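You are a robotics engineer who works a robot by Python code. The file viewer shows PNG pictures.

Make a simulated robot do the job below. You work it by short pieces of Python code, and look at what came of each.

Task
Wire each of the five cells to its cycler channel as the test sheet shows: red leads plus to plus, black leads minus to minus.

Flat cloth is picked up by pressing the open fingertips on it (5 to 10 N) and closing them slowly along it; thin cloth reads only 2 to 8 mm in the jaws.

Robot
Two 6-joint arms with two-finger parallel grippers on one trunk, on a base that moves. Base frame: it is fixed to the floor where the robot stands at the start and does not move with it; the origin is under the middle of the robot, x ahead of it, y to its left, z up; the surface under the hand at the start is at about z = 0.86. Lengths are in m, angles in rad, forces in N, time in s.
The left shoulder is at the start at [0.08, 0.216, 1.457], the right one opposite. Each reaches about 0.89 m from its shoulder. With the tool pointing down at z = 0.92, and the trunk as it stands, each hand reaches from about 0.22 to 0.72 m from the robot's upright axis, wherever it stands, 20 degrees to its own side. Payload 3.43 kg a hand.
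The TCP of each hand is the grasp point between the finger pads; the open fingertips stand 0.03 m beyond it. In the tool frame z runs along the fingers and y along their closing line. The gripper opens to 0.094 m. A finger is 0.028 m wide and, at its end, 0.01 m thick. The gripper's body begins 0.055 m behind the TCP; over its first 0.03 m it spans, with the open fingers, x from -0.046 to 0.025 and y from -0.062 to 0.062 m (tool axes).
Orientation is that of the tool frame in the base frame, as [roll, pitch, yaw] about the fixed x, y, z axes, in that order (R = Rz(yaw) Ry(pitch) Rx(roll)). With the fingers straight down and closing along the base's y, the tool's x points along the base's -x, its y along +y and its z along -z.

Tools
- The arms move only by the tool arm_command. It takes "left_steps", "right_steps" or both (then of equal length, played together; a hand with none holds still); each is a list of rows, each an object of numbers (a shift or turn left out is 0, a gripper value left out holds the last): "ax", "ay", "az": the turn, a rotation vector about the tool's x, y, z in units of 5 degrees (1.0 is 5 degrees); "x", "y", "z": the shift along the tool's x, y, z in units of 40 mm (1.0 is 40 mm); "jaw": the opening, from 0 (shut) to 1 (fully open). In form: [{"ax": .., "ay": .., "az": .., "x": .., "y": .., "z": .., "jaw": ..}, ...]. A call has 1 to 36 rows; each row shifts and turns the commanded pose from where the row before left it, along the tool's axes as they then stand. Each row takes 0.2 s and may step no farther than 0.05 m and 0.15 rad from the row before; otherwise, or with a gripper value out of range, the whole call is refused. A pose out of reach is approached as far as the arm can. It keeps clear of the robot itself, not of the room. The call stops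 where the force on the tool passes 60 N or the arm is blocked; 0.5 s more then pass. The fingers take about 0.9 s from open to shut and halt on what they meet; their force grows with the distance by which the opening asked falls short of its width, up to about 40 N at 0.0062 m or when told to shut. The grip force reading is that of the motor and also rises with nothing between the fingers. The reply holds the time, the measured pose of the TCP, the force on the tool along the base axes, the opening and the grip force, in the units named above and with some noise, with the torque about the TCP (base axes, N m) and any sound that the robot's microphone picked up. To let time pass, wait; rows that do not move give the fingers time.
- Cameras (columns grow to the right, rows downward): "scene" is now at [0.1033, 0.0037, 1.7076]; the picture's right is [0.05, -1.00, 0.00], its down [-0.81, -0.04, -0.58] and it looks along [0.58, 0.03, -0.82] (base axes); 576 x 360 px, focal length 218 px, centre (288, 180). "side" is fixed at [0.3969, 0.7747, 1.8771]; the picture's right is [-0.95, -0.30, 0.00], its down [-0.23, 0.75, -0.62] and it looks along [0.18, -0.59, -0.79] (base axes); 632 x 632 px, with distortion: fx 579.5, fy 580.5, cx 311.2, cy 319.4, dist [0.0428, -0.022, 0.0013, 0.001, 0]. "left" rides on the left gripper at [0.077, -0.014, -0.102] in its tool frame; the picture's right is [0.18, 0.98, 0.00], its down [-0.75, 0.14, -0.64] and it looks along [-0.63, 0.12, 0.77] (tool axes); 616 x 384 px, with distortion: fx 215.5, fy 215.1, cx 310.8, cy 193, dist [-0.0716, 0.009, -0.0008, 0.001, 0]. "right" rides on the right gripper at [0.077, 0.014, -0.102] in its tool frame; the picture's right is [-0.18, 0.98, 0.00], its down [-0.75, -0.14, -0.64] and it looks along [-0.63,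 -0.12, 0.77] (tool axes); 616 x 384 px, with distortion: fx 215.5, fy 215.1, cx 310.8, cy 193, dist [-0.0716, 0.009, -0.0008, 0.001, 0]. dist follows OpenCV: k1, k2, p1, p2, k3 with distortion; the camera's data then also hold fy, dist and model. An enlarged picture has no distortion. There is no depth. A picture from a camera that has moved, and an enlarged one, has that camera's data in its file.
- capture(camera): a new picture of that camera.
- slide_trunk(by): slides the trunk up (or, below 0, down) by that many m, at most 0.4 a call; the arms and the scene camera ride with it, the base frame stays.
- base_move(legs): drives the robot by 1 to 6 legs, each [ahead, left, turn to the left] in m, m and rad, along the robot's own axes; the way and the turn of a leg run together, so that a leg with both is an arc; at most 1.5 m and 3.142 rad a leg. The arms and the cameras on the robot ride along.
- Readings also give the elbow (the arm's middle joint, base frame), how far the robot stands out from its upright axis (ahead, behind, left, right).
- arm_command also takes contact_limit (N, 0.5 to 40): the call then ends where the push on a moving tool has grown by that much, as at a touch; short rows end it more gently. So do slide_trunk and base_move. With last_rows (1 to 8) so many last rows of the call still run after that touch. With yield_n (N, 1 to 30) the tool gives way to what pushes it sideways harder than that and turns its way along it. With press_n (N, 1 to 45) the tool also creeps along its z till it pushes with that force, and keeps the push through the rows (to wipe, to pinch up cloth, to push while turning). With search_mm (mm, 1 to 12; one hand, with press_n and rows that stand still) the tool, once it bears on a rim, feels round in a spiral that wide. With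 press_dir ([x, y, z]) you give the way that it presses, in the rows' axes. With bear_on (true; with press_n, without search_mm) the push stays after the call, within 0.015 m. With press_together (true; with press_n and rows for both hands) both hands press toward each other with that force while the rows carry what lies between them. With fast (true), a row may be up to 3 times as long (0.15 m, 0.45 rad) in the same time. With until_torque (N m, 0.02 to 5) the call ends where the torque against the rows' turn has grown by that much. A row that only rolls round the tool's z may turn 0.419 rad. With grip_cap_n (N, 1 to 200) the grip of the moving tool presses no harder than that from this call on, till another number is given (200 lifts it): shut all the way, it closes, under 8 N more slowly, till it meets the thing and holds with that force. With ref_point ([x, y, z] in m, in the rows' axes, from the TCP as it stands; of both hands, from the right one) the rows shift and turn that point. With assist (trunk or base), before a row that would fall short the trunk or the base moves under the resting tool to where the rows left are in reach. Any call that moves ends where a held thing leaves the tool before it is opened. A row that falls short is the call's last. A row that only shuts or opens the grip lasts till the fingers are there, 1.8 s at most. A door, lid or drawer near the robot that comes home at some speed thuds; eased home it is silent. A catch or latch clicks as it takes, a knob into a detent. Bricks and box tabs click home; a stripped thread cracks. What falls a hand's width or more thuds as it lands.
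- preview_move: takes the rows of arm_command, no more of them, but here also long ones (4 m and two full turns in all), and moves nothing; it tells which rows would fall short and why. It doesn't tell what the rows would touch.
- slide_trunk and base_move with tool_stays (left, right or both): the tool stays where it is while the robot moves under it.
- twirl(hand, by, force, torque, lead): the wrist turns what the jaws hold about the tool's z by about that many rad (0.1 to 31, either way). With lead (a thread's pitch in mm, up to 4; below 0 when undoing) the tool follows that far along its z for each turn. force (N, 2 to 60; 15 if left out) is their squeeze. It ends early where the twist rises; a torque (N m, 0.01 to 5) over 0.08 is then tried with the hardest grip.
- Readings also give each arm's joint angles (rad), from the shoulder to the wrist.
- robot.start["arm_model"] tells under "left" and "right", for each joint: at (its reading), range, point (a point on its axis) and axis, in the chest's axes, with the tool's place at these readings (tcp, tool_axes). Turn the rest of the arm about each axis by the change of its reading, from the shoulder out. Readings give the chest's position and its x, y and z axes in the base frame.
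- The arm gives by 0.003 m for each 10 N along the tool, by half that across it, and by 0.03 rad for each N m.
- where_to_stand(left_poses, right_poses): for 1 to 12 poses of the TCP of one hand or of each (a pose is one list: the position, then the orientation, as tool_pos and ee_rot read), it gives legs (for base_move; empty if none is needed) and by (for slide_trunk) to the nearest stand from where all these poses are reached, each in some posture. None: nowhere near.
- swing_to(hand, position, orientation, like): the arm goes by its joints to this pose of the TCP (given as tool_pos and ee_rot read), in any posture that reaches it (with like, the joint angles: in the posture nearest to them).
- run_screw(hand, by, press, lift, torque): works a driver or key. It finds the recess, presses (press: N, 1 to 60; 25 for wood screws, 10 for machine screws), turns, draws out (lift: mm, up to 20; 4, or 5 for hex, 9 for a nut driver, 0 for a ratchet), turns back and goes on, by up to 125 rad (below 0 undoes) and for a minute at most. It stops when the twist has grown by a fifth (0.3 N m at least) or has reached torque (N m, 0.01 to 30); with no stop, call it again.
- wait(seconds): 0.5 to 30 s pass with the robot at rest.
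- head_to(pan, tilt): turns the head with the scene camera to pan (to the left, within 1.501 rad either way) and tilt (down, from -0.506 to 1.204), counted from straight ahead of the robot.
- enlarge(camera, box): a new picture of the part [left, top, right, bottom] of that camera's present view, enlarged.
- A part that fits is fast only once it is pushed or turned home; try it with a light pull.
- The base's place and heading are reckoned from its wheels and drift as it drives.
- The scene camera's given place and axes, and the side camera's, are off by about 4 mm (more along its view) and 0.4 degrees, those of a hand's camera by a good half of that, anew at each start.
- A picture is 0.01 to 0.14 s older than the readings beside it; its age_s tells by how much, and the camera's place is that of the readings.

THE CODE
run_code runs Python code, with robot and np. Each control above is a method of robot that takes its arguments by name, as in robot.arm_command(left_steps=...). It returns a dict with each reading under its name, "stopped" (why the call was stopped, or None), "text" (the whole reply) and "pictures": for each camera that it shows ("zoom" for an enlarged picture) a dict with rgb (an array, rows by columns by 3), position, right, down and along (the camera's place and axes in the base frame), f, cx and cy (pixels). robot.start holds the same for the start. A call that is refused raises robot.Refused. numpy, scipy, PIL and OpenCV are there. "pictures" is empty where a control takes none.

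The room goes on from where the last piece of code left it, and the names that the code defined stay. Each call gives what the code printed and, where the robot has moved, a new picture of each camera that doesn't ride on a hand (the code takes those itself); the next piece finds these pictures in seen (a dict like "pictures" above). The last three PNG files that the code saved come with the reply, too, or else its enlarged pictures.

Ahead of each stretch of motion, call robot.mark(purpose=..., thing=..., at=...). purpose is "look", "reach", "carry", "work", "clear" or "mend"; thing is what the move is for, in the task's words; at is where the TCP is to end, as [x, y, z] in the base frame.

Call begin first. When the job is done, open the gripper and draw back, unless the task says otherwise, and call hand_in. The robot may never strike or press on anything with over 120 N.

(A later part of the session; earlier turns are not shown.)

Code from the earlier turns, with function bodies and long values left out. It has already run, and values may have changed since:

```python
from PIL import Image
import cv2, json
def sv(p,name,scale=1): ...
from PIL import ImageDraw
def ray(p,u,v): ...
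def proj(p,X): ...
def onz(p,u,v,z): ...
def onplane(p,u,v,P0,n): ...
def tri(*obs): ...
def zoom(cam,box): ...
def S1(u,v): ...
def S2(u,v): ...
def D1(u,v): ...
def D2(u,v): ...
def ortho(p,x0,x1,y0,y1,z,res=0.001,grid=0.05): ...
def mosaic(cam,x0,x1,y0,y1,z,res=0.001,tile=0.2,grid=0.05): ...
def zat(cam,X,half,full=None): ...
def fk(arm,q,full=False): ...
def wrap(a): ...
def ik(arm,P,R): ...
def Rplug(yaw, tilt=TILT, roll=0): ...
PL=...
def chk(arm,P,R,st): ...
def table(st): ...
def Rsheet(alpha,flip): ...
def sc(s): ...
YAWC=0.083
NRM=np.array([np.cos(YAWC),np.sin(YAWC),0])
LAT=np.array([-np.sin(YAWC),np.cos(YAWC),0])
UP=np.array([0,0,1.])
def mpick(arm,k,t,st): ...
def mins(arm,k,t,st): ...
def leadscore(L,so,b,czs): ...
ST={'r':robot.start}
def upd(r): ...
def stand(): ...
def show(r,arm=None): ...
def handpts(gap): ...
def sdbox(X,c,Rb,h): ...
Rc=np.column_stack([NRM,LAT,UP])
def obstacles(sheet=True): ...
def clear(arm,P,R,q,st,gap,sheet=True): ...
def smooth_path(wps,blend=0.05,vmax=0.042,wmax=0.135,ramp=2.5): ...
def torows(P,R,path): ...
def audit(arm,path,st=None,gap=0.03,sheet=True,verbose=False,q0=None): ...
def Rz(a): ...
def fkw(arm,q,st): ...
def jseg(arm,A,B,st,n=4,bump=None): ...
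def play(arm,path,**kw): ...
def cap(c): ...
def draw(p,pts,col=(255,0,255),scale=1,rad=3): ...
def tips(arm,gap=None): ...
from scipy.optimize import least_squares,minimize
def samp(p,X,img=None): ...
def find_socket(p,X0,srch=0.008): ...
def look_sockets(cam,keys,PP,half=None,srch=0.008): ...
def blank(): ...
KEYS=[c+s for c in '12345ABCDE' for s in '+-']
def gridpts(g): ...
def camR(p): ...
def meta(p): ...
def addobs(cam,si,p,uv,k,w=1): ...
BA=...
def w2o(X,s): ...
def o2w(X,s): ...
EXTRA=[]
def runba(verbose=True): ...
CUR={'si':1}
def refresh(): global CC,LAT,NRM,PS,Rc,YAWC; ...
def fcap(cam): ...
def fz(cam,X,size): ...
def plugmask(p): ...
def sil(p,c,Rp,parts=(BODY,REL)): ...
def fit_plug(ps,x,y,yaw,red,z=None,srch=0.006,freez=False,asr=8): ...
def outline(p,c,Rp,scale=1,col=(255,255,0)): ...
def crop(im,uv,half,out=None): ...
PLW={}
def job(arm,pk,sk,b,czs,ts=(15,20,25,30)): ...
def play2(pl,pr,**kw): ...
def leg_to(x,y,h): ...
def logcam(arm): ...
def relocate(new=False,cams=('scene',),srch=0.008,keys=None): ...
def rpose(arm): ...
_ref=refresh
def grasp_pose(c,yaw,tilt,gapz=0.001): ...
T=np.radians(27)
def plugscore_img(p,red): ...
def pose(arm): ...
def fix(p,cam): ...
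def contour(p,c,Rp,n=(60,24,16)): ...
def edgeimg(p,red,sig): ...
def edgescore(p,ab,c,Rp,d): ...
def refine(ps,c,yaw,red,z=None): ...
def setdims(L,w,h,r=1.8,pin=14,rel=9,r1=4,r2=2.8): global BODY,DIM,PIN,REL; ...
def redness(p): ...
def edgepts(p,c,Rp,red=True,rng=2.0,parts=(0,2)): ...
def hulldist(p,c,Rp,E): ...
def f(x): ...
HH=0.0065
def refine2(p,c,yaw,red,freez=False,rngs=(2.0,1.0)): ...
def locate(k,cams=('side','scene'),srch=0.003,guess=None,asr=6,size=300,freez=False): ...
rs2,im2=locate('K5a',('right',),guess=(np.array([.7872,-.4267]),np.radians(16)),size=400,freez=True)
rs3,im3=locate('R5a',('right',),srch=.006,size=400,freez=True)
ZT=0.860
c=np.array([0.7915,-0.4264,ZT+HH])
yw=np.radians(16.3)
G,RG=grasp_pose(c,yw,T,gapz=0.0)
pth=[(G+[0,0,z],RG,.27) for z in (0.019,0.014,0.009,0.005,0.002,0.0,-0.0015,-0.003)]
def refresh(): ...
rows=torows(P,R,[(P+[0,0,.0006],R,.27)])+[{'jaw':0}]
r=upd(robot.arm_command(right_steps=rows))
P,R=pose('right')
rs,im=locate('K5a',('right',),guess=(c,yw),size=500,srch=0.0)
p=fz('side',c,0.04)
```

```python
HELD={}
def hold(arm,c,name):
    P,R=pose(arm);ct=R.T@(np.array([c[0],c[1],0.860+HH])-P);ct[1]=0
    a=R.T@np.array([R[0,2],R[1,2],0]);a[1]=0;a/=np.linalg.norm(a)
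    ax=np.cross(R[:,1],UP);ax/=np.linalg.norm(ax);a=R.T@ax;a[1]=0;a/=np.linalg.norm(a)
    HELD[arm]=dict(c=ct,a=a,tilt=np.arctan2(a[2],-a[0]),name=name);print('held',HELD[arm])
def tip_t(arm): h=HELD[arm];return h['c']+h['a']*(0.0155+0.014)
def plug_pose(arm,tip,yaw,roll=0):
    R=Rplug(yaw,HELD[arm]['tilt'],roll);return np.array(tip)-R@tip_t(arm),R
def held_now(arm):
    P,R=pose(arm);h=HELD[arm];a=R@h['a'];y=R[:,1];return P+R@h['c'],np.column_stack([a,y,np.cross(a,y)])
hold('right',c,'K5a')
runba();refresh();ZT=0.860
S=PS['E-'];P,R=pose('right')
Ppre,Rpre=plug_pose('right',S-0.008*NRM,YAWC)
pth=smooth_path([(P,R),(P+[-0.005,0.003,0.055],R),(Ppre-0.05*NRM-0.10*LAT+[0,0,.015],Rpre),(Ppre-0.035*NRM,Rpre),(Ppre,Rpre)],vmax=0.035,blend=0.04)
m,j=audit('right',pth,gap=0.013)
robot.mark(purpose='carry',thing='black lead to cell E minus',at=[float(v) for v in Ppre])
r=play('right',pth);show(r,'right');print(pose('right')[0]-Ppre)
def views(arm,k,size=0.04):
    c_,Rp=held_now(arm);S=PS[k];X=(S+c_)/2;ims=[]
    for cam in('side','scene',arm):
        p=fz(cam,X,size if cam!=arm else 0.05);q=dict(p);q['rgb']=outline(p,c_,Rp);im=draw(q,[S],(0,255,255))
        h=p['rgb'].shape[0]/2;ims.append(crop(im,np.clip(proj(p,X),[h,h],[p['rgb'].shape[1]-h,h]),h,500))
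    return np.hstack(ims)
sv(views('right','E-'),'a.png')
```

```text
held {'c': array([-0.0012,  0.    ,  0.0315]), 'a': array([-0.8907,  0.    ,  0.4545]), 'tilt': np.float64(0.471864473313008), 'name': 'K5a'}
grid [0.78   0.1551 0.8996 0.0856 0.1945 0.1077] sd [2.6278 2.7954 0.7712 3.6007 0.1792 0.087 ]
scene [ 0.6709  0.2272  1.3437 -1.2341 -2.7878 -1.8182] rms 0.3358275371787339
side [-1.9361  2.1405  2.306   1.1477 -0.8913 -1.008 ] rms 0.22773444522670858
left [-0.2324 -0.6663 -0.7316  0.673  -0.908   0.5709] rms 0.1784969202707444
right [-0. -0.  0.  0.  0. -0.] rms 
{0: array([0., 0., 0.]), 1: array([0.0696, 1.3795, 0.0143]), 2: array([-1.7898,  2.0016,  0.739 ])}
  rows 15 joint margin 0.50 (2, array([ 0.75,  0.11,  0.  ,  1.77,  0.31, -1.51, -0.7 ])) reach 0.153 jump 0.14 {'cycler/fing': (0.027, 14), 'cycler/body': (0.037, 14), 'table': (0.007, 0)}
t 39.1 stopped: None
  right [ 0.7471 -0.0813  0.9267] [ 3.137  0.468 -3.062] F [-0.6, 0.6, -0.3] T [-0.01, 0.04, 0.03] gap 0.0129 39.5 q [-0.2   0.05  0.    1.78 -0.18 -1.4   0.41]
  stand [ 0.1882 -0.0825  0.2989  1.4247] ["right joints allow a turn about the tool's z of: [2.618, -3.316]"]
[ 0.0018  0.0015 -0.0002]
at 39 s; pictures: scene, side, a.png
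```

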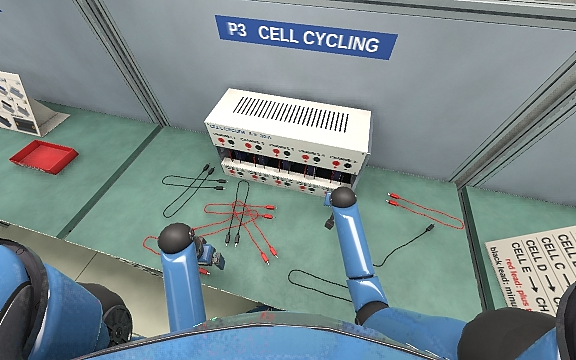

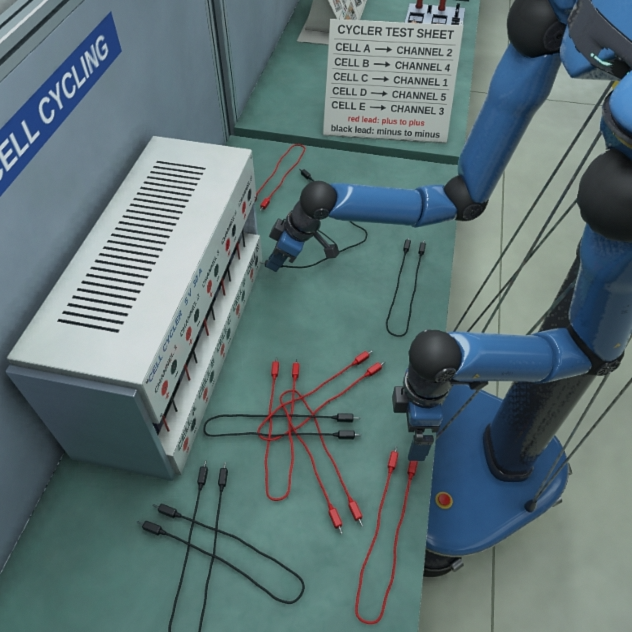

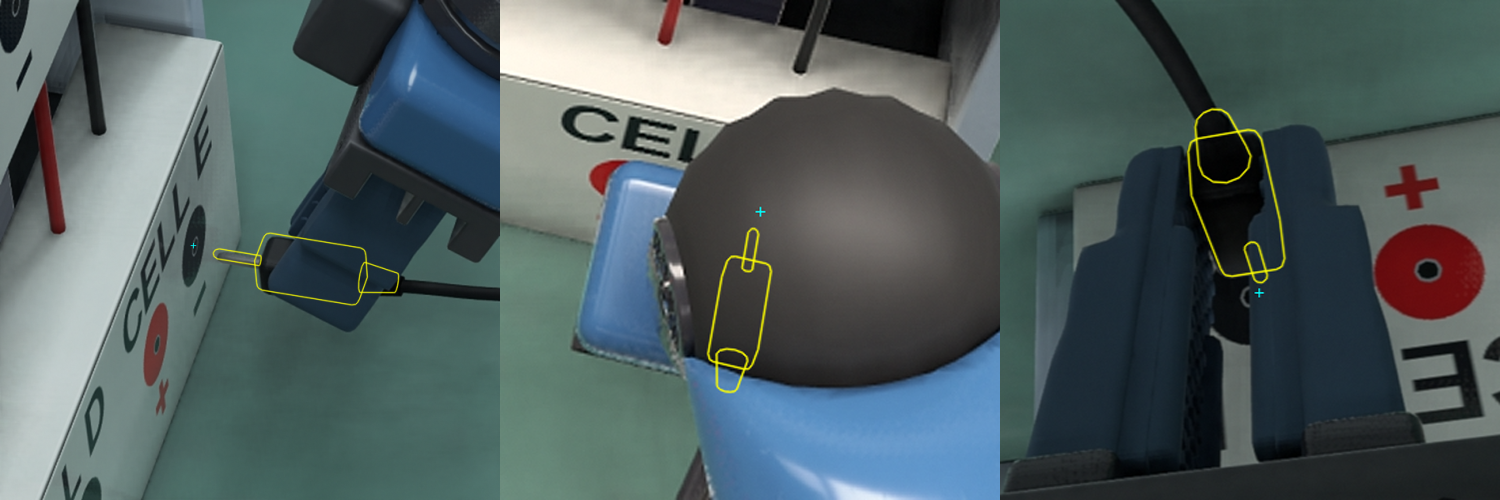

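```python
def hand_sockets(arm,k,add=True,verbose=True):
    """shift of the socket grid (base axes) that fits the hand camera's view, near socket k"""
    full=fcap(arm);obs=[]
    for kk in KEYS:
        X=PS[kk]
        if np.linalg.norm(X-PS[k])>0.16: continue
        c=camR(full).T@(X-full['position'])
        if c[2]<0.04 or abs(c[0]/c[2])>1.35 or abs(c[1]/c[2])>0.8: continue
        zz=fz(arm,X,0.026);cc,m,rad,res=find_socket(zz,X,0.007)
        if m>=40 and abs(rad-0.012)<0.0007: obs.append((kk,zz,proj(zz,cc),cc,rad,m))
    if not obs: print('  no sockets seen');return None
    def f(v):
        r=[]
        for kk,zz,uv,cc,rad,m in obs:
            X=PS[kk]+v*1e-3;dist=np.linalg.norm(X-zz['position']);sg=0.15+3e-3*np.linalg.norm(PS[kk]-PS[k])*1e3
            r+=list((proj(zz,X)-uv)/zz['f']*dist*1e3/sg)
            sc_=((X-zz['position'])@NRM)/((cc-zz['position'])@NRM);r.append((rad*sc_-0.012)*1e3/0.08)
        return np.r_[r,v/[2,2,1.2]]
    o=least_squares(f,np.zeros(3),loss='soft_l1',f_scale=2);d=o.x*1e-3
    if verbose: print('  hand sees',[(b[0],b[5],round(b[4]*1e3,2)) for b in obs],'shift n,l,z',Rc.T@d*1e3)
    if add:
        for kk,zz,uv,cc,rad,m in obs: addobs(arm,CUR['si'],zz['raw'],uv,kk,w=0.25)
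    return d
d=hand_sockets('right','E-')
c_,Rp=held_now('right');tip=c_+Rp[:,0]*0.0295
print('socket - tip (n,l,z)',Rc.T@(PS['E-']+d-tip)*1e3)
pS=fz('side',tip,0.02);cs,m,rad,res=find_socket(pS,PS['E-']);print(m,proj(pS,cs),proj(pS,tip),pS['f'])
sv(draw(pS,[cs,tip],(0,255,255),scale=2),'a.png')
```

```text
hand sees [('D+', 72, np.float64(11.79)), ('D-', 72, np.float64(11.8)), ('E+', 58, np.float64(11.79))] shift n,l,z [ 3.1562 -1.8824 -0.4132]
socket - tip (n,l,z) [ 9.3763 -3.1906 -0.0949]
72 [295.0152 310.4146] [319.5659 319.3688] 5816.5
at 39 s; pictures: a.png
```

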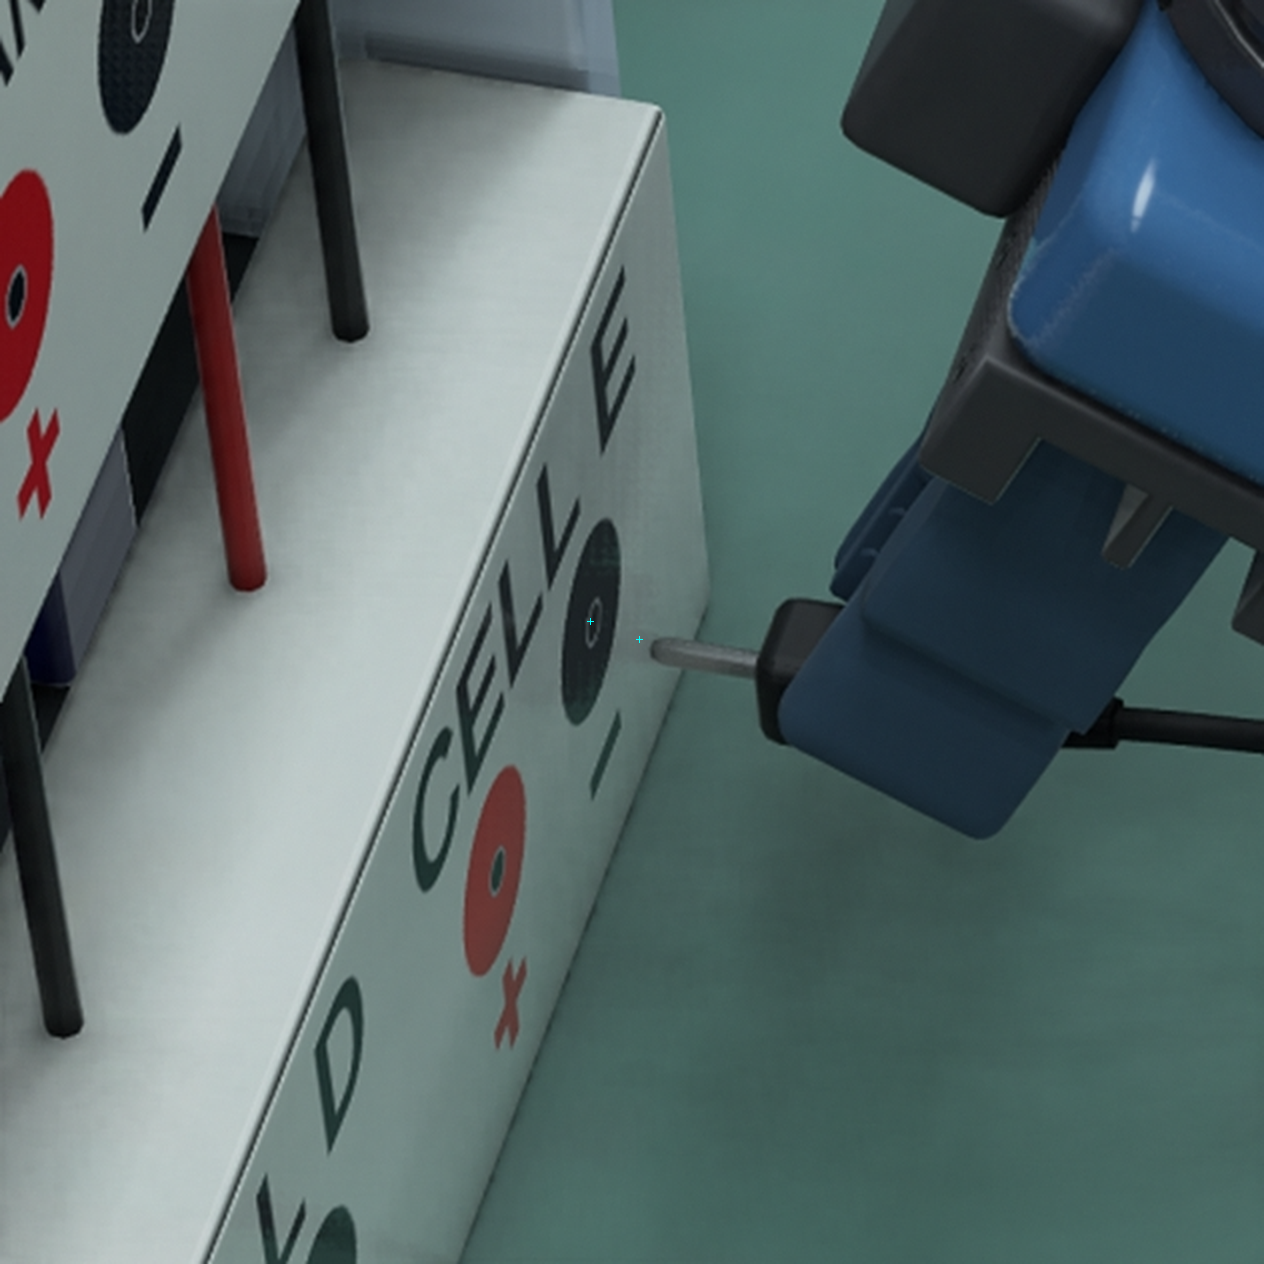

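```python
def jac(p,X): return np.stack([(proj(p,X+1e-3*Rc[:,i])-proj(p,X)) for i in range(3)],1)
J=jac(pS,PS['E-']);dl=Rc.T@(PS['E-']+d-tip)*1e3
print(J,J@dl,proj(pS,cs)-np.array([324.7,324.3]))
def fuse(dl,J,duv,sig=(1.2,0.5,0.8),spx=1.0):
    A=np.vstack([np.diag(1/np.array(sig)),J/spx]);b=np.r_[dl/np.array(sig),duv/spx];return np.linalg.lstsq(A,b,rcond=None)[0]
dd=fuse(dl,J,proj(pS,cs)-np.array([324.7,324.3]));print(dd)
print('axis vs normal',np.degrees(Rc.T@Rp[:,0]))
blank()
```

```text
[[-4.1693 -1.184  -0.3226]
 [-0.6789  3.0635 -3.0144]] [-35.2844 -15.854 ] [-29.6848 -13.8854]
[ 8.0905 -3.1518 -0.3772]
axis vs normal [57.2949 -0.2333 -0.2133]
at 39 s; pictures: a.png
```

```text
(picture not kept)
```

```python
P,R=pose('right');off=Rc@np.array([0,dd[1],dd[2]])*1e-3
Pend=P+off+NRM*(dd[0]*1e-3+0.014)
robot.mark(purpose='work',thing='black lead into cell E minus',at=[float(v) for v in Pend])
steps=[(0.7,2.0),(1,4.0),(1,6.0),(1,8.5),(1,11),(1,14),(1,17),(1,20),(1,22.5),(1,24.5)]
pth=[(P+off*a+NRM*b*1e-3,R,None) for a,b in steps]
r=play('right',pth,contact_limit=12);show(r,'right');print('moved',Rc.T@(pose('right')[0]-P)*1e3,'F',Rc.T@np.array(r['right_force']))
pS2=fz('side',tip,0.02);sv(pS2,'a.png',1.3)
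```

```text
t 41.8 stopped: stopped in row 10 (right hand): the force on the tool changed by as much as was asked; the commanded pose now lies on the row's line, as far along as the tool got
  right [ 0.7654 -0.0833  0.9271] [ 3.132  0.459 -3.053] F [-2.3, 1.5, -0.7] T [0.02, 0.07, 0.11] gap 0.0129 39.8 q [-0.16  0.1   0.    1.73 -0.16 -1.39  0.37]
  stand [ 0.1879 -0.0819  0.2989  1.4248] ["right joints allow a turn about the tool's z of: [2.618, -3.316]", "stopped in row 10 (right hand): the force on the tool changed by as much as was asked; the commanded pose now lies on the row's line, as far along as the tool got"]
moved [18.0636 -3.8088  0.1539] F [-2.162   1.6928 -0.7   ]
at 42 s; pictures: scene, side, a.png
```

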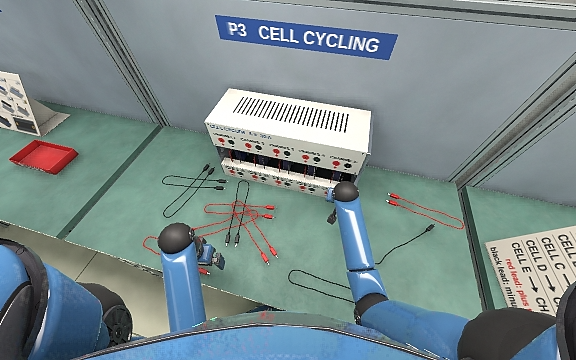

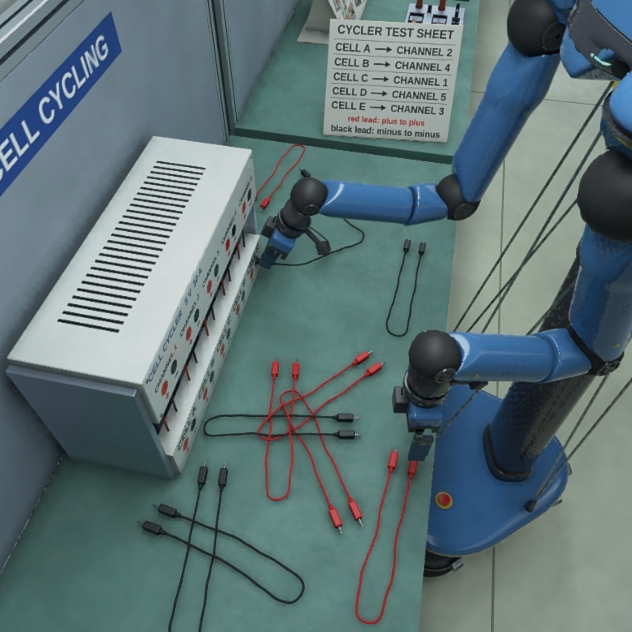

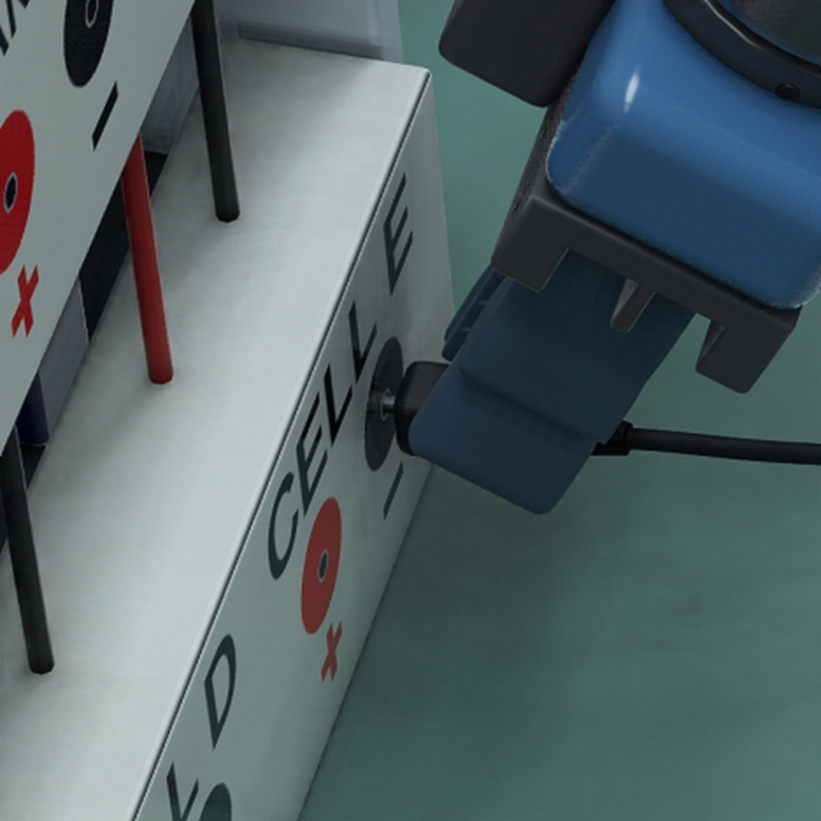

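```python
P1,R1=pose('right');a=R1.T@NRM
rows=torows(P1,R1,[(P1+LAT*0.0004,R1,None)])+[{'x':0.0}]*5
r=upd(robot.arm_command(right_steps=rows,press_n=22,press_dir=[float(v) for v in a]));show(r,'right');print(r['text'])
print('moved',Rc.T@(pose('right')[0]-P)*1e3,'F',Rc.T@np.array(r['right_force']))
pS2=fz('side',tip,0.02);sv(pS2,'a.png',1.3)
```

```text
t 43.2 stopped: None
  right [ 0.7695 -0.0813  0.9271] [ 3.137  0.447 -3.054] F [-19.8, 2.2, -1.4] T [0.06, 0.4, 0.14] gap 0.0129 40.4 q [-0.16  0.12  0.    1.7  -0.16 -1.4   0.36]
  stand [ 0.1842 -0.0826  0.2989  1.4249] ["right joints allow a turn about the tool's z of: [2.618, -3.316]", 'heard: snap']
time_s: 43.2
left_tool_pos: [0.367, 0.2623, 0.9702]
left_ee_rot: [-3.14, 0.003, -2.844]
left_force: [0.5, 0.2, 0.5]
left_mean force: [-0.07, 0.13, 0.0]
left_wrist_torque: [0.0, -0.01, 0.01]
left_finger_gap: 0.0942
left_gripper_force: 0.2
left_joint angles: [0.3, -0.379, 0.0, 2.382, 0.0, -2.004, -0.3]
left_elbow: [0.1172, 0.0884, 1.0785]
right_tool_pos: [0.7695, -0.0813, 0.9271]
right_ee_rot: [3.137, 0.447, -3.054]
right_force: [-19.8, 2.2, -1.4]
right_mean force: [-14.72, 2.2, -0.58]
right_wrist_torque: [0.06, 0.4, 0.14]
right_finger_gap: 0.0129
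right_gripper_force: 40.4
right_joint angles: [-0.157, 0.117, 0.0, 1.7, -0.155, -1.398, 0.361]
right_elbow: [0.3964, -0.2308, 1.0669]
right joints allow a turn about the tool's z of: [2.618, -3.316]
trunk travel left (down, up): [-0.756, 0.084]
robot x, y, heading: [0.1878, -0.084, 0.298]
stands out: [0.583, 0.379, 0.371, 0.375]
chest position: [0.1842, -0.0826, 1.4249]
chest axes: [[0.9556, 0.2945, 0.0027], [-0.2945, 0.9556, -0.0012], [-0.003, 0.0004, 1.0]]
head pan, tilt: [0.051, 0.953]
heard: snap
moved [22.0145 -2.9761 -0.0904] F [-19.5364   3.9     -1.4   ]
at 43 s; pictures: scene, side, a.png
```

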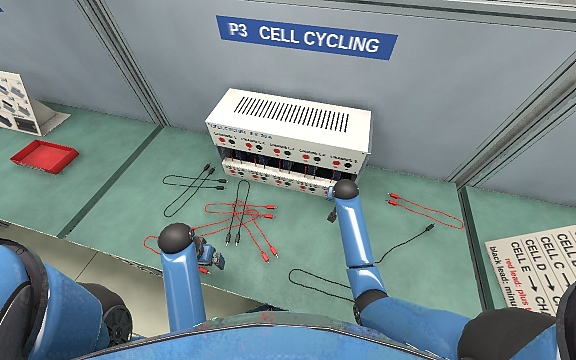

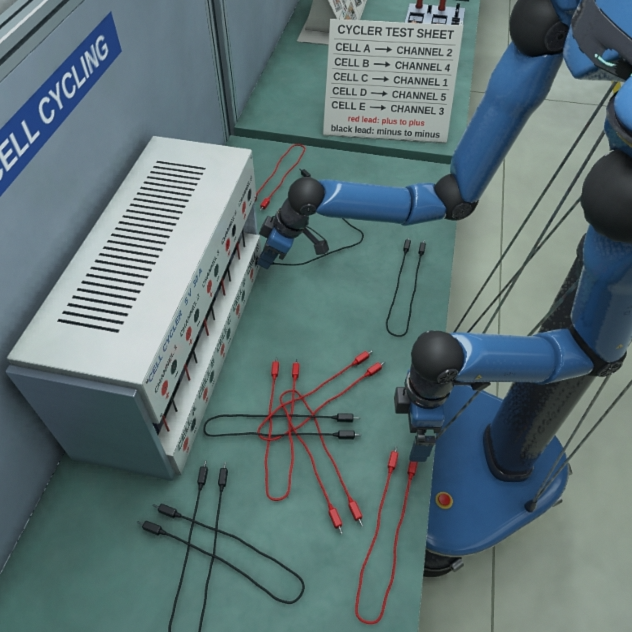

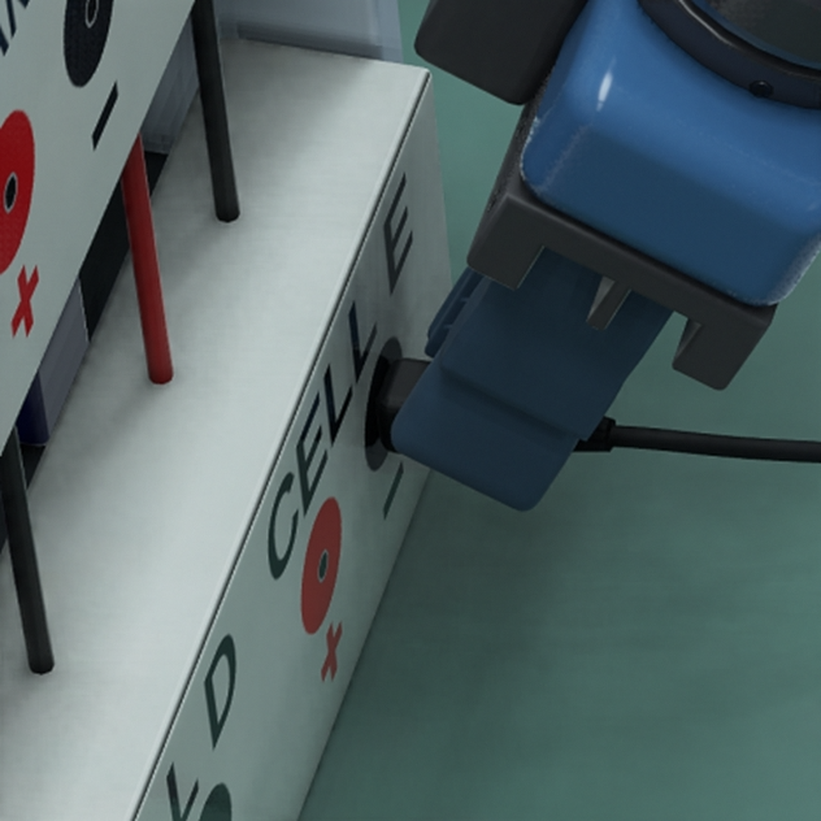

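```python
r=upd(robot.wait(seconds=0.5));show(r,'right');print('moved',Rc.T@(pose('right')[0]-P)*1e3,'F',Rc.T@np.array(r['right_force']));blank()
```

```text
t 43.7 stopped: None
  right [ 0.7695 -0.0813  0.9272] [ 3.137  0.447 -3.054] F [-20.3, 2.4, -0.7] T [0.07, 0.41, 0.16] gap 0.0129 39.9 q [-0.16  0.12  0.    1.7  -0.16 -1.4   0.36]
  stand [ 0.1843 -0.0826  0.2989  1.4249] []
moved [22.0406 -2.9828 -0.0357] F [-20.0173   4.1424  -0.7   ]
at 44 s; pictures: scene, side, a.png
```

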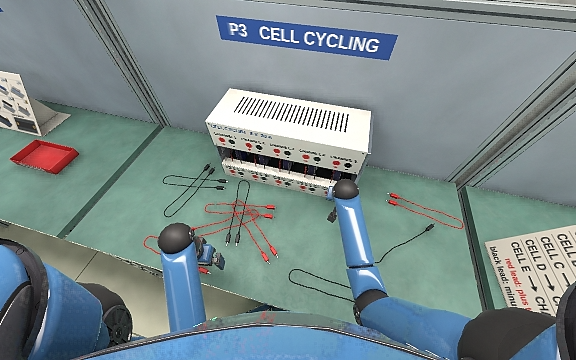

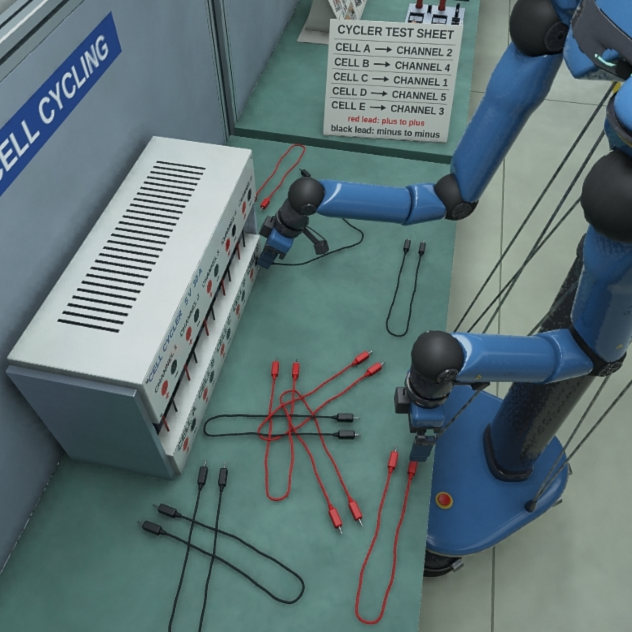

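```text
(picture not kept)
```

```python
P1,R1=pose('right')
rows=torows(P1,R1,[(P1-NRM*0.005+LAT*0.0004,R1,None),(P1-NRM*0.009+LAT*0.0008,R1,None)])+[{'x':0.0}]*2
r=upd(robot.arm_command(right_steps=rows));show(r,'right');print('moved',Rc.T@(pose('right')[0]-P)*1e3,'F',Rc.T@np.array(r['right_force']),r.get('right_mean force'))
sv(fz('side',tip,0.02),'a.png')
```

```text
t 44.6 stopped: None
  right [ 0.7691 -0.0811  0.9267] [ 3.14   0.46  -3.059] F [-4.4, 1.2, -2.0] T [0.01, 0.16, 0.09] gap 0.0129 40.0 q [-0.16  0.1   0.    1.72 -0.17 -1.39  0.37]
  stand [ 0.188  -0.0821  0.2988  1.4254] ["right joints allow a turn about the tool's z of: [2.618, -3.316]"]
moved [21.2817 -3.2682  0.1107] F [-4.2801  1.5751 -2.    ] [-5.39, 1.17, -2.09]
at 45 s; pictures: scene, side, a.png
```

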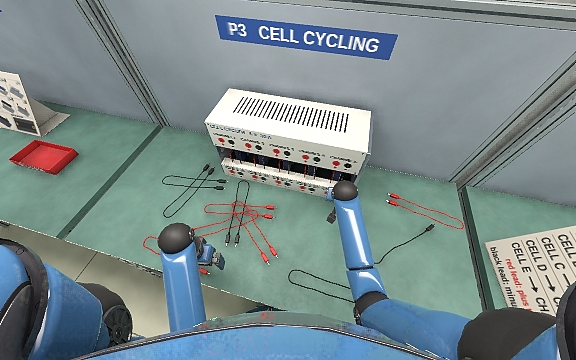

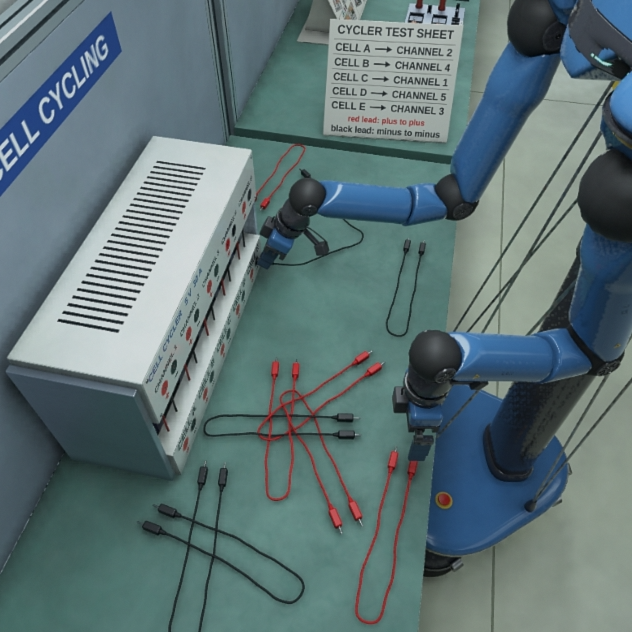

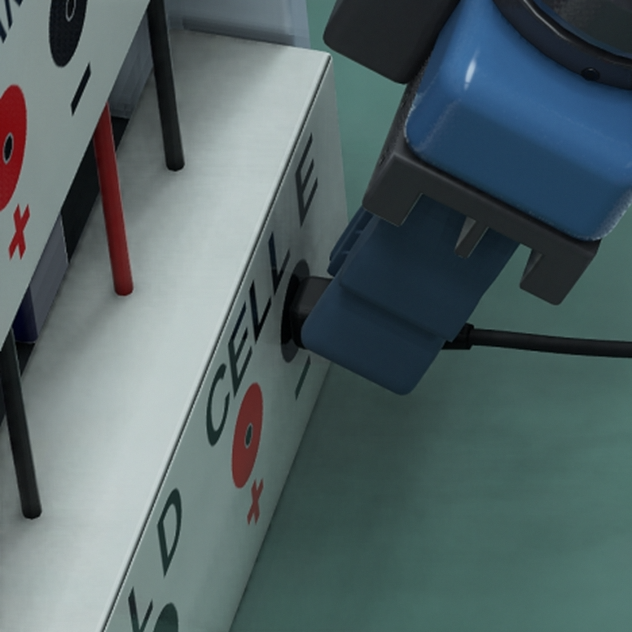

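```python
runba(False);refresh();ZT=0.860
DONE={}
def vec(v): return [float(x) for x in v]
def where(k):
    s=BA['st'][CUR['si']];return w2o(PLW[k][0],s),PLW[k][1]+s[2]
def setplug(k,c,yaw):
    s=BA['st'][CUR['si']];PLW[k]=(o2w(c,s),yaw-s[2])
def reach_path(arm,k,tilt,from_socket=True,bump=(0,0,0.02),via=None,hover=0.025,jaw=.27,back=0.0):
    c,yw=where(k);G,RG=grasp_pose(c,yw,np.radians(tilt));P,R=pose(arm);st=stand()
    j0=ST['r'][arm+'_finger_gap']/0.094 if not from_socket else jaw
    w=[(P,R,j0)]
    if from_socket: w.append((P-0.035*R[:,2]-back*NRM,R,jaw))
    if via is not None: w+=via
    B=(G+[0,0,hover+0.02],RG,jaw)
    if chk(arm,B[0],RG,st) is None or chk(arm,B[0],RG,st)[1]<0.03: B=(G+[0,0,hover+0.005],RG,jaw)
    w+=jseg(arm,w[-1],B,st,6,bump)+[B,(G+[0,0,hover],RG,jaw)]
    return smooth_path(w,blend=0.03),G
def safe(arm,path,gap=0.03,minc=0.004):
    m,j=audit(arm,path,gap=gap,q0=np.array(ST['r'][arm+'_joint angles']))
    ok=m>0.015 and j<0.4
    P,R=pose(arm)
    pv=robot.preview_move(**{arm+'_steps':torows(P,R,path if len(path)<=36 else path[1::2][:35]+path[-1:])})['text']
    if 'short' in pv: print('  PREVIEW:',pv);ok=False
    return ok
def letgo(arm,pull=0.0015,jaw=.27):
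    P,R=pose(arm);F=np.array(ST['r'][arm+'_force']);d=0.00055*F+NRM*-pull
    d=np.clip(d,-0.012,0.012)
    r=upd(robot.arm_command(**{arm+'_steps':torows(P,R,[(P+d,R,None)])+[{'x':0.0}]*2}))
    print('  light pull: F(n,l,z)',Rc.T@np.array(r[arm+'_mean force']),'moved',Rc.T@(pose(arm)[0]-P)*1e3,[x for x in r['text'].split('\n') if 'heard' in x])
    r=upd(robot.arm_command(**{arm+'_steps':[{'jaw':jaw}]}));return r
robot.mark(purpose='clear',thing='black lead in cell E minus',at=vec(pose('right')[0]-0.035*pose('right')[1][:,2]))
letgo('right');DONE['E-']='K5a'
setplug('R5a',np.array([0.8649,-0.3108,0.8665]),np.radians(83.8))
P,R=pose('right')
pth,G=reach_path('right','R5a',24,via=[(P-0.04*R[:,2]-0.02*NRM-0.09*LAT+[0,0,.01],Rz(10)@R,.27)])
if safe('right',pth):
    robot.mark(purpose='reach',thing='red lead for cell E',at=vec(G))
    r=play('right',pth);show(r,'right')
    rs,im=locate('R5a',('right',),size=400)
    sv(np.hstack([im,cv2.resize(fz('side',PS['E-']-0.03*NRM,0.05)['rgb'],(400,400))]),'a.png')
```

```text
light pull: F(n,l,z) [ 2.8534 -0.5477  0.74  ] moved [-0.1351  0.4008 -0.3592] []
  rows 15 joint margin 0.30 (11, array([ 0.5 ,  0.48,  0.  ,  1.25,  0.36, -1.7 , -1.44])) reach 0.052 jump 0.21 {'cycler/fing': (0.009, 0), 'cycler/body': (0.019, 0), 'table': (0.026, 14)}
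t 50.0 stopped: None
  right [ 0.8608 -0.3238  0.9173] [ 3.134  0.421 -1.678] F [-0.2, -0.1, -0.4] T [0.05, -0.02, 0.0] gap 0.0256 0.1 q [ 0.56  0.57  0.    1.01  0.42 -1.65 -1.71]
  stand [ 0.189  -0.0823  0.2989  1.425 ] ["right joints allow a turn about the tool's z of: [4.712, -1.222]"]
  R5a right [ 0.8652 -0.3101  0.8665] 84.3 fill 0.85 edges 44 res 0.16
at 50 s; pictures: scene, side, a.png
```

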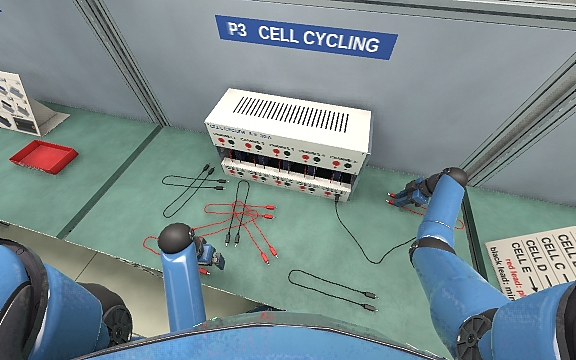

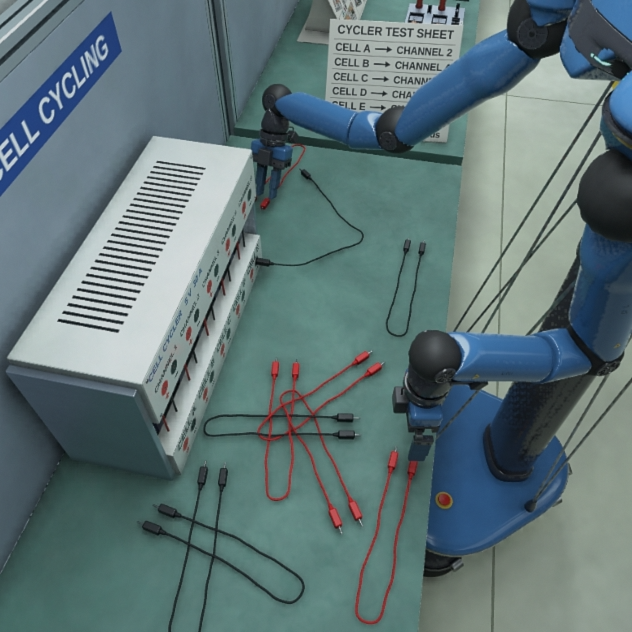

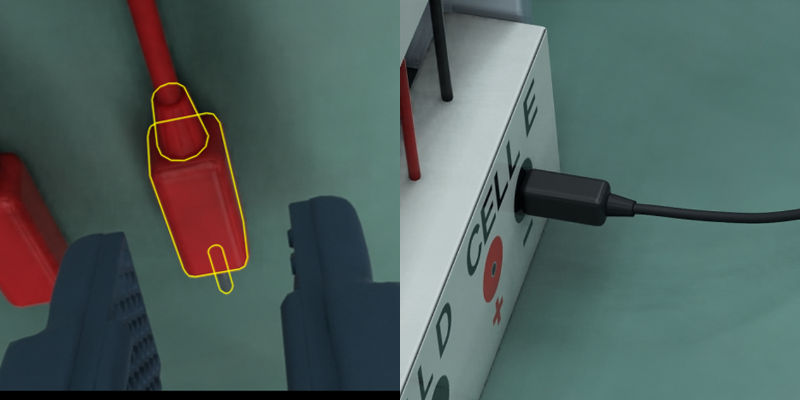

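```python
def grab(arm,k,c,yw,tilt):
    ZT_=0.860;G,RG=grasp_pose(c,yw,np.radians(tilt),gapz=0.0012);P,R=pose(arm)
    robot.mark(purpose='reach',thing=('red' if k[0]=='R' else 'black')+' lead',at=vec(G))
    pth=[(G+(P-G)*[a,a,b],RG,None) for a,b in((0.3,0.72),(0,0.38),(0,0.12),(0,0))]
    r=upd(robot.arm_command(**{arm+'_steps':torows(P,R,pth)+[{'jaw':0}]}))
    P,R=pose(arm);print('  grab:',r['stopped'],'gap',r[arm+'_finger_gap'],r[arm+'_gripper_force'],'F',r[arm+'_force'],'err',(P-G)*1e3)
    hold(arm,c,k);return 0.0115<r[arm+'_finger_gap']<0.0145
def carry_path(arm,k,via=(),lift=0.05,roll=0,bump=(0,0,0.0),app=(0.028,0.028),joint=True):
    P,R=pose(arm);Ppre,Rpre=plug_pose(arm,PS[k]-0.008*NRM,YAWC,roll);st=stand()
    w=[(P,R),(P+[0,0,lift],R)]+list(via);B=(Ppre-app[0]*NRM+[0,0,app[1]],Rpre)
    if joint: w+=jseg(arm,w[-1],B,st,6,bump)
    return smooth_path(w+[B,(Ppre-0.008*NRM,Rpre),(Ppre,Rpre)],vmax=0.036,blend=0.03),Ppre
def lineup(arm,k):
    d=hand_sockets(arm,k);c_,Rp=held_now(arm);tip=c_+Rp[:,0]*0.0295
    if d is None: return None
    dl=Rc.T@(PS[k]+d-tip)*1e3;print('  socket - tip (n,l,z)',dl,'axis',np.degrees(Rc.T@Rp[:,0])[1:])
    pS=fz('side',tip,0.02);cs,m,rad,res=find_socket(pS,PS[k])
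    if m<30: cs=PS[k]
    J=jac(pS,PS[k]);uv0=proj(pS,cs);uv=uv0-J@dl
    im=cv2.resize(pS['rgb'],None,fx=2.5,fy=2.5,interpolation=cv2.INTER_CUBIC)
    for q,col in((uv0,(0,255,255)),(uv,(255,0,255))):
        q=(q+.5)*2.5-.5;cv2.drawMarker(im,(int(round(q[0])),int(round(q[1]))),col,cv2.MARKER_CROSS,9,1)
    mid=(uv+.5)*2.5-.5
    LU_[arm]=dict(dl=dl,J=J,uv0=uv0,uv=uv,m=m);print('  side: disc edges',m,'px/mm',np.round(J*2.5,1).tolist())
    ph=fz(arm,tip,0.045);ih=draw(ph,[PS[k]+d],(0,255,255));h=192
    return np.hstack([crop(im,mid,200),crop(ih,np.clip(proj(ph,tip),[h,h],[616-h,h]),h,400)])
LU_={}
ZT=0.860;c,yw=rs[0][0],rs[0][1]
if grab('right','R5a',c,yw,24):
    P,R=pose('right');Pp,Rp_=plug_pose('right',PS['E+']-0.008*NRM,YAWC)
    pth,Ppre=carry_path('right','E+',via=[(np.array([0.755,-0.215,0.962]),Rz(-45)@R)])
    if safe('right',pth,0.013):
        robot.mark(purpose='carry',thing='red lead to cell E plus',at=vec(Ppre))
        r=play('right',pth);show(r,'right');sv(lineup('right','E+'),'a.png')
```

```text
grab: None gap 0.0127 40.2 F [0.1, -0.1, 0.9] err [0.8253 0.5985 0.2198]
held {'c': array([-0.0003,  0.    ,  0.0309]), 'a': array([-0.9109,  0.    ,  0.4126]), 'tilt': np.float64(0.4253471501923928), 'name': 'R5a'}
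  rows 16 joint margin 0.28 (3, array([ 0.53,  0.42,  0.  ,  1.35,  0.43, -1.73, -1.44])) reach 0.042 jump 0.23 {'cycler/fing': (0.025, 15), 'cycler/body': (0.031, 15), 'table': (0.008, 0)}
t 55.3 stopped: None
  right [ 0.7463 -0.0416  0.9261] [-3.14   0.421 -3.057] F [0.3, 0.4, 0.1] T [0.01, 0.01, -0.02] gap 0.0128 39.9 q [-0.27  0.12  0.    1.7  -0.2  -1.45  0.48]
  stand [ 0.1885 -0.0823  0.2989  1.4259] ["right joints allow a turn about the tool's z of: [2.443, -3.491]"]
  hand sees [('D+', 72, np.float64(12.06)), ('D-', 72, np.float64(12.08))] shift n,l,z [-0.8312 -0.9136 -0.3593]
  socket - tip (n,l,z) [ 6.1552 -0.9055  1.1001] axis [-0.082  -0.1506]
  side: disc edges 72 px/mm [[-10.6, -3.1, -0.9], [-1.8, 7.9, -7.5]]
at 55 s; pictures: scene, side, a.png
```

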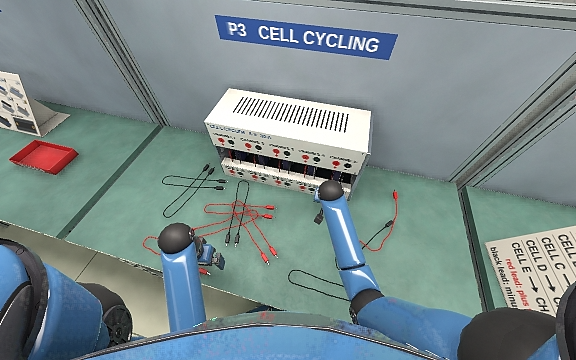

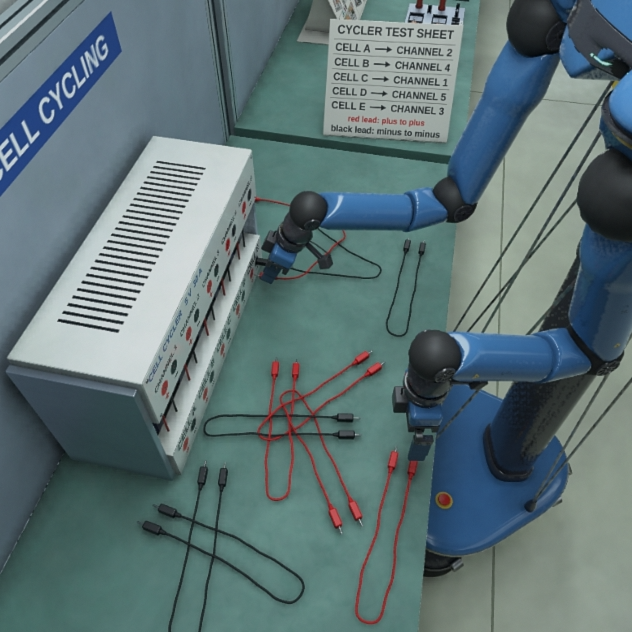

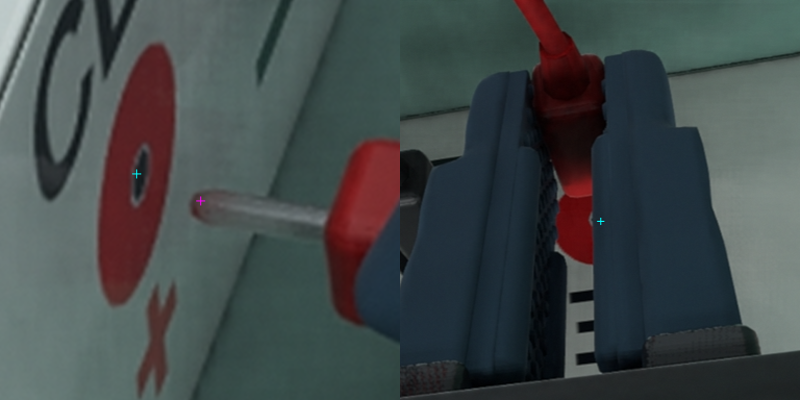

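```python
def heard(r): return [x for x in r['text'].split('\n') if 'heard' in x]
def insert(arm,k,px=None,limit=21,extra=0.019):
    L=LU_[arm];dd=L['dl'] if px is None else fuse(L['dl'],L['J'],L['uv0']-(L['uv']+np.array(px)/2.5))
    P,R=pose(arm);off=Rc@np.array([0,dd[1],dd[2]])*1e-3;n0=dd[0]*1e-3
    col='red' if k[1]=='+' else 'black';nm=('cell ' if k[0] in 'ABCDE' else 'channel ')+k[0]+(' plus' if k[1]=='+' else ' minus')
    robot.mark(purpose='work',thing=col+' lead into '+nm,at=vec(P+off+NRM*(n0+0.014)))
    ds=[0.3*n0,0.6*n0,n0-0.0005]+list(n0+np.arange(0.002,0.0141+extra,0.003))
    pth=[(P+off*(0.75 if i==0 else 1)+NRM*b,R,None) for i,b in enumerate(ds)]
    r=play(arm,pth,contact_limit=limit);mv=Rc.T@(pose(arm)[0]-P)*1e3
    print('  insert',k,'aim',dd,'moved',mv,'depth %.1f'%(mv[0]-dd[0]),'F',Rc.T@np.array(r[arm+'_force']),heard(r),(r['stopped'] or '')[:20],'of',len(ds))
    L['snap']=any('snap' in h for h in heard(r));L['depth']=mv[0]-dd[0];return L['snap']
ok=insert('right','E+',px=(-10,3))
sv(crop(fz('side',PS['E+'],0.02)['rgb'],(330,316),130,400),'a.png')
```

```text
insert E+ aim [ 5.2848 -1.11    1.425 ] moved [19.8299 -1.0881  2.5585] depth 14.5 F [-6.9211 -1.1082  1.8   ] ['heard: snap'] stopped in row 14 (r of 14
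at 58 s; pictures: scene, side, a.png
```

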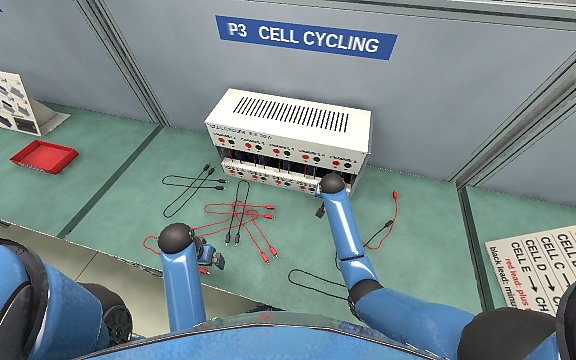

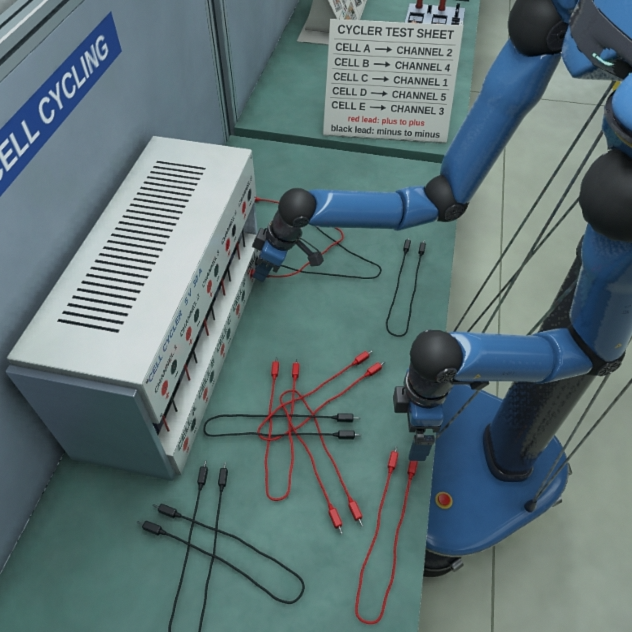

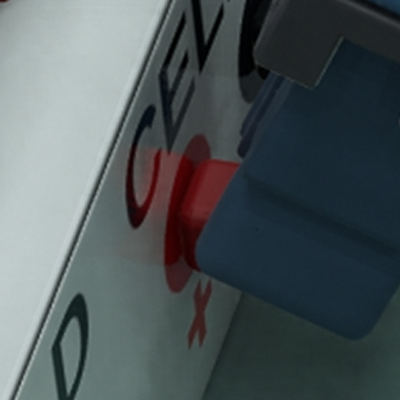

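```python
DONE['E+']='R5a'
def topview(cam,x0,x1,y0,y1,z=0.864,res=0.0005,tile=0.13):
    full=fcap(cam);im,ok=ortho(full,x0,x1,y0,y1,z,res);H,W=full['rgb'].shape[:2]
    for xa in np.arange(x0,x1-1e-6,tile):
        for ya in np.arange(y0,y1-1e-6,tile):
            c=proj(full,[[xa,ya,z],[xa+tile,ya,z],[xa,ya+tile,z],[xa+tile,ya+tile,z]])
            b=[max(0,c[:,0].min()-2),max(0,c[:,1].min()-2),min(W,c[:,0].max()+2),min(H,c[:,1].max()+2)]
            if b[2]-b[0]<12 or b[3]-b[1]<12: continue
            i2,o2=ortho(fix(zoom(cam,b),cam),x0,x1,y0,y1,z,res);im[o2]=i2[o2]
    I=Image.fromarray(im);d=ImageDraw.Draw(I);g=0.05
    for x in np.arange(np.ceil(x0/g)*g,x1,g):
        d.text((2,(x1-x)/res-5),'%.2f'%x,fill=(255,255,0))
        for y in np.arange(np.ceil(y0/g)*g,y1,g):
            u,v=(y1-y)/res,(x1-x)/res;d.line([u-2,v,u+2,v],fill=(255,255,0));d.line([u,v-2,u,v+2],fill=(255,255,0))
    for y in np.arange(np.ceil(y0/g)*g,y1,g): d.text(((y1-y)/res-10,2),'%.2f'%y,fill=(255,255,0))
    return np.array(I)
sv(topview('side',0.50,0.69,0.17,0.36,res=0.0002,tile=0.095),'a.png')
sv(topview('side',0.62,0.74,0.44,0.60,res=0.0003,tile=0.095),'b.png')
st=stand()
for k in('K4a','K4b','R1a','R1b','R2a','R2b','K3a','K3b'):
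    c,yw=where(k);PL[k]=(c[0],c[1],np.degrees(yw))
    print(k,[(a,[round(float(mpick(a,k,t,(*st[:3],cz))),2) for t in(15,20,25)]) for a in('left','right') for cz in(1.425,1.48)])
```

```text
K4a [('left', [0.39, 0.46, 0.53]), ('left', [0.55, 0.62, 0.7]), ('right', [0.13, 0.08, 0.03]), ('right', [0.3, 0.25, 0.19])]
K4b [('left', [0.37, 0.45, 0.53]), ('left', [0.54, 0.61, 0.64]), ('right', [0.16, 0.09, 0.02]), ('right', [0.33, 0.25, 0.18])]
R1a [('left', [0.21, 0.22, 0.24]), ('left', [0.37, 0.38, 0.39]), ('right', [0.06, -9.0, -9.0]), ('right', [-9.0, -9.0, -9.0])]
R1b [('left', [0.16, 0.17, 0.18]), ('left', [0.32, 0.33, 0.33]), ('right', [0.2, 0.12, -9.0]), ('right', [0.01, -9.0, -9.0])]
R2a [('left', [-0.04, -0.07, -0.1]), ('left', [0.13, 0.09, 0.06]), ('right', [-0.08, -0.12, -0.16]), ('right', [-0.01, -0.02, -0.02])]
R2b [('left', [-0.06, -0.1, -0.14]), ('left', [0.11, 0.07, 0.02]), ('right', [-0.07, -0.11, -0.14]), ('right', [0.08, 0.06, 0.03])]
K3a [('left', [-0.15, -0.21, -0.26]), ('left', [0.01, -0.04, -0.09]), ('right', [0.04, -9.0, -9.0]), ('right', [-9.0, -9.0, -9.0])]
K3b [('left', [-0.16, -0.21, -0.26]), ('left', [-0.04, -0.05, -0.09]), ('right', [0.24, 0.15, 0.04]), ('right', [0.02, -9.0, -9.0])]
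at 58 s; pictures: a.png, b.png
```

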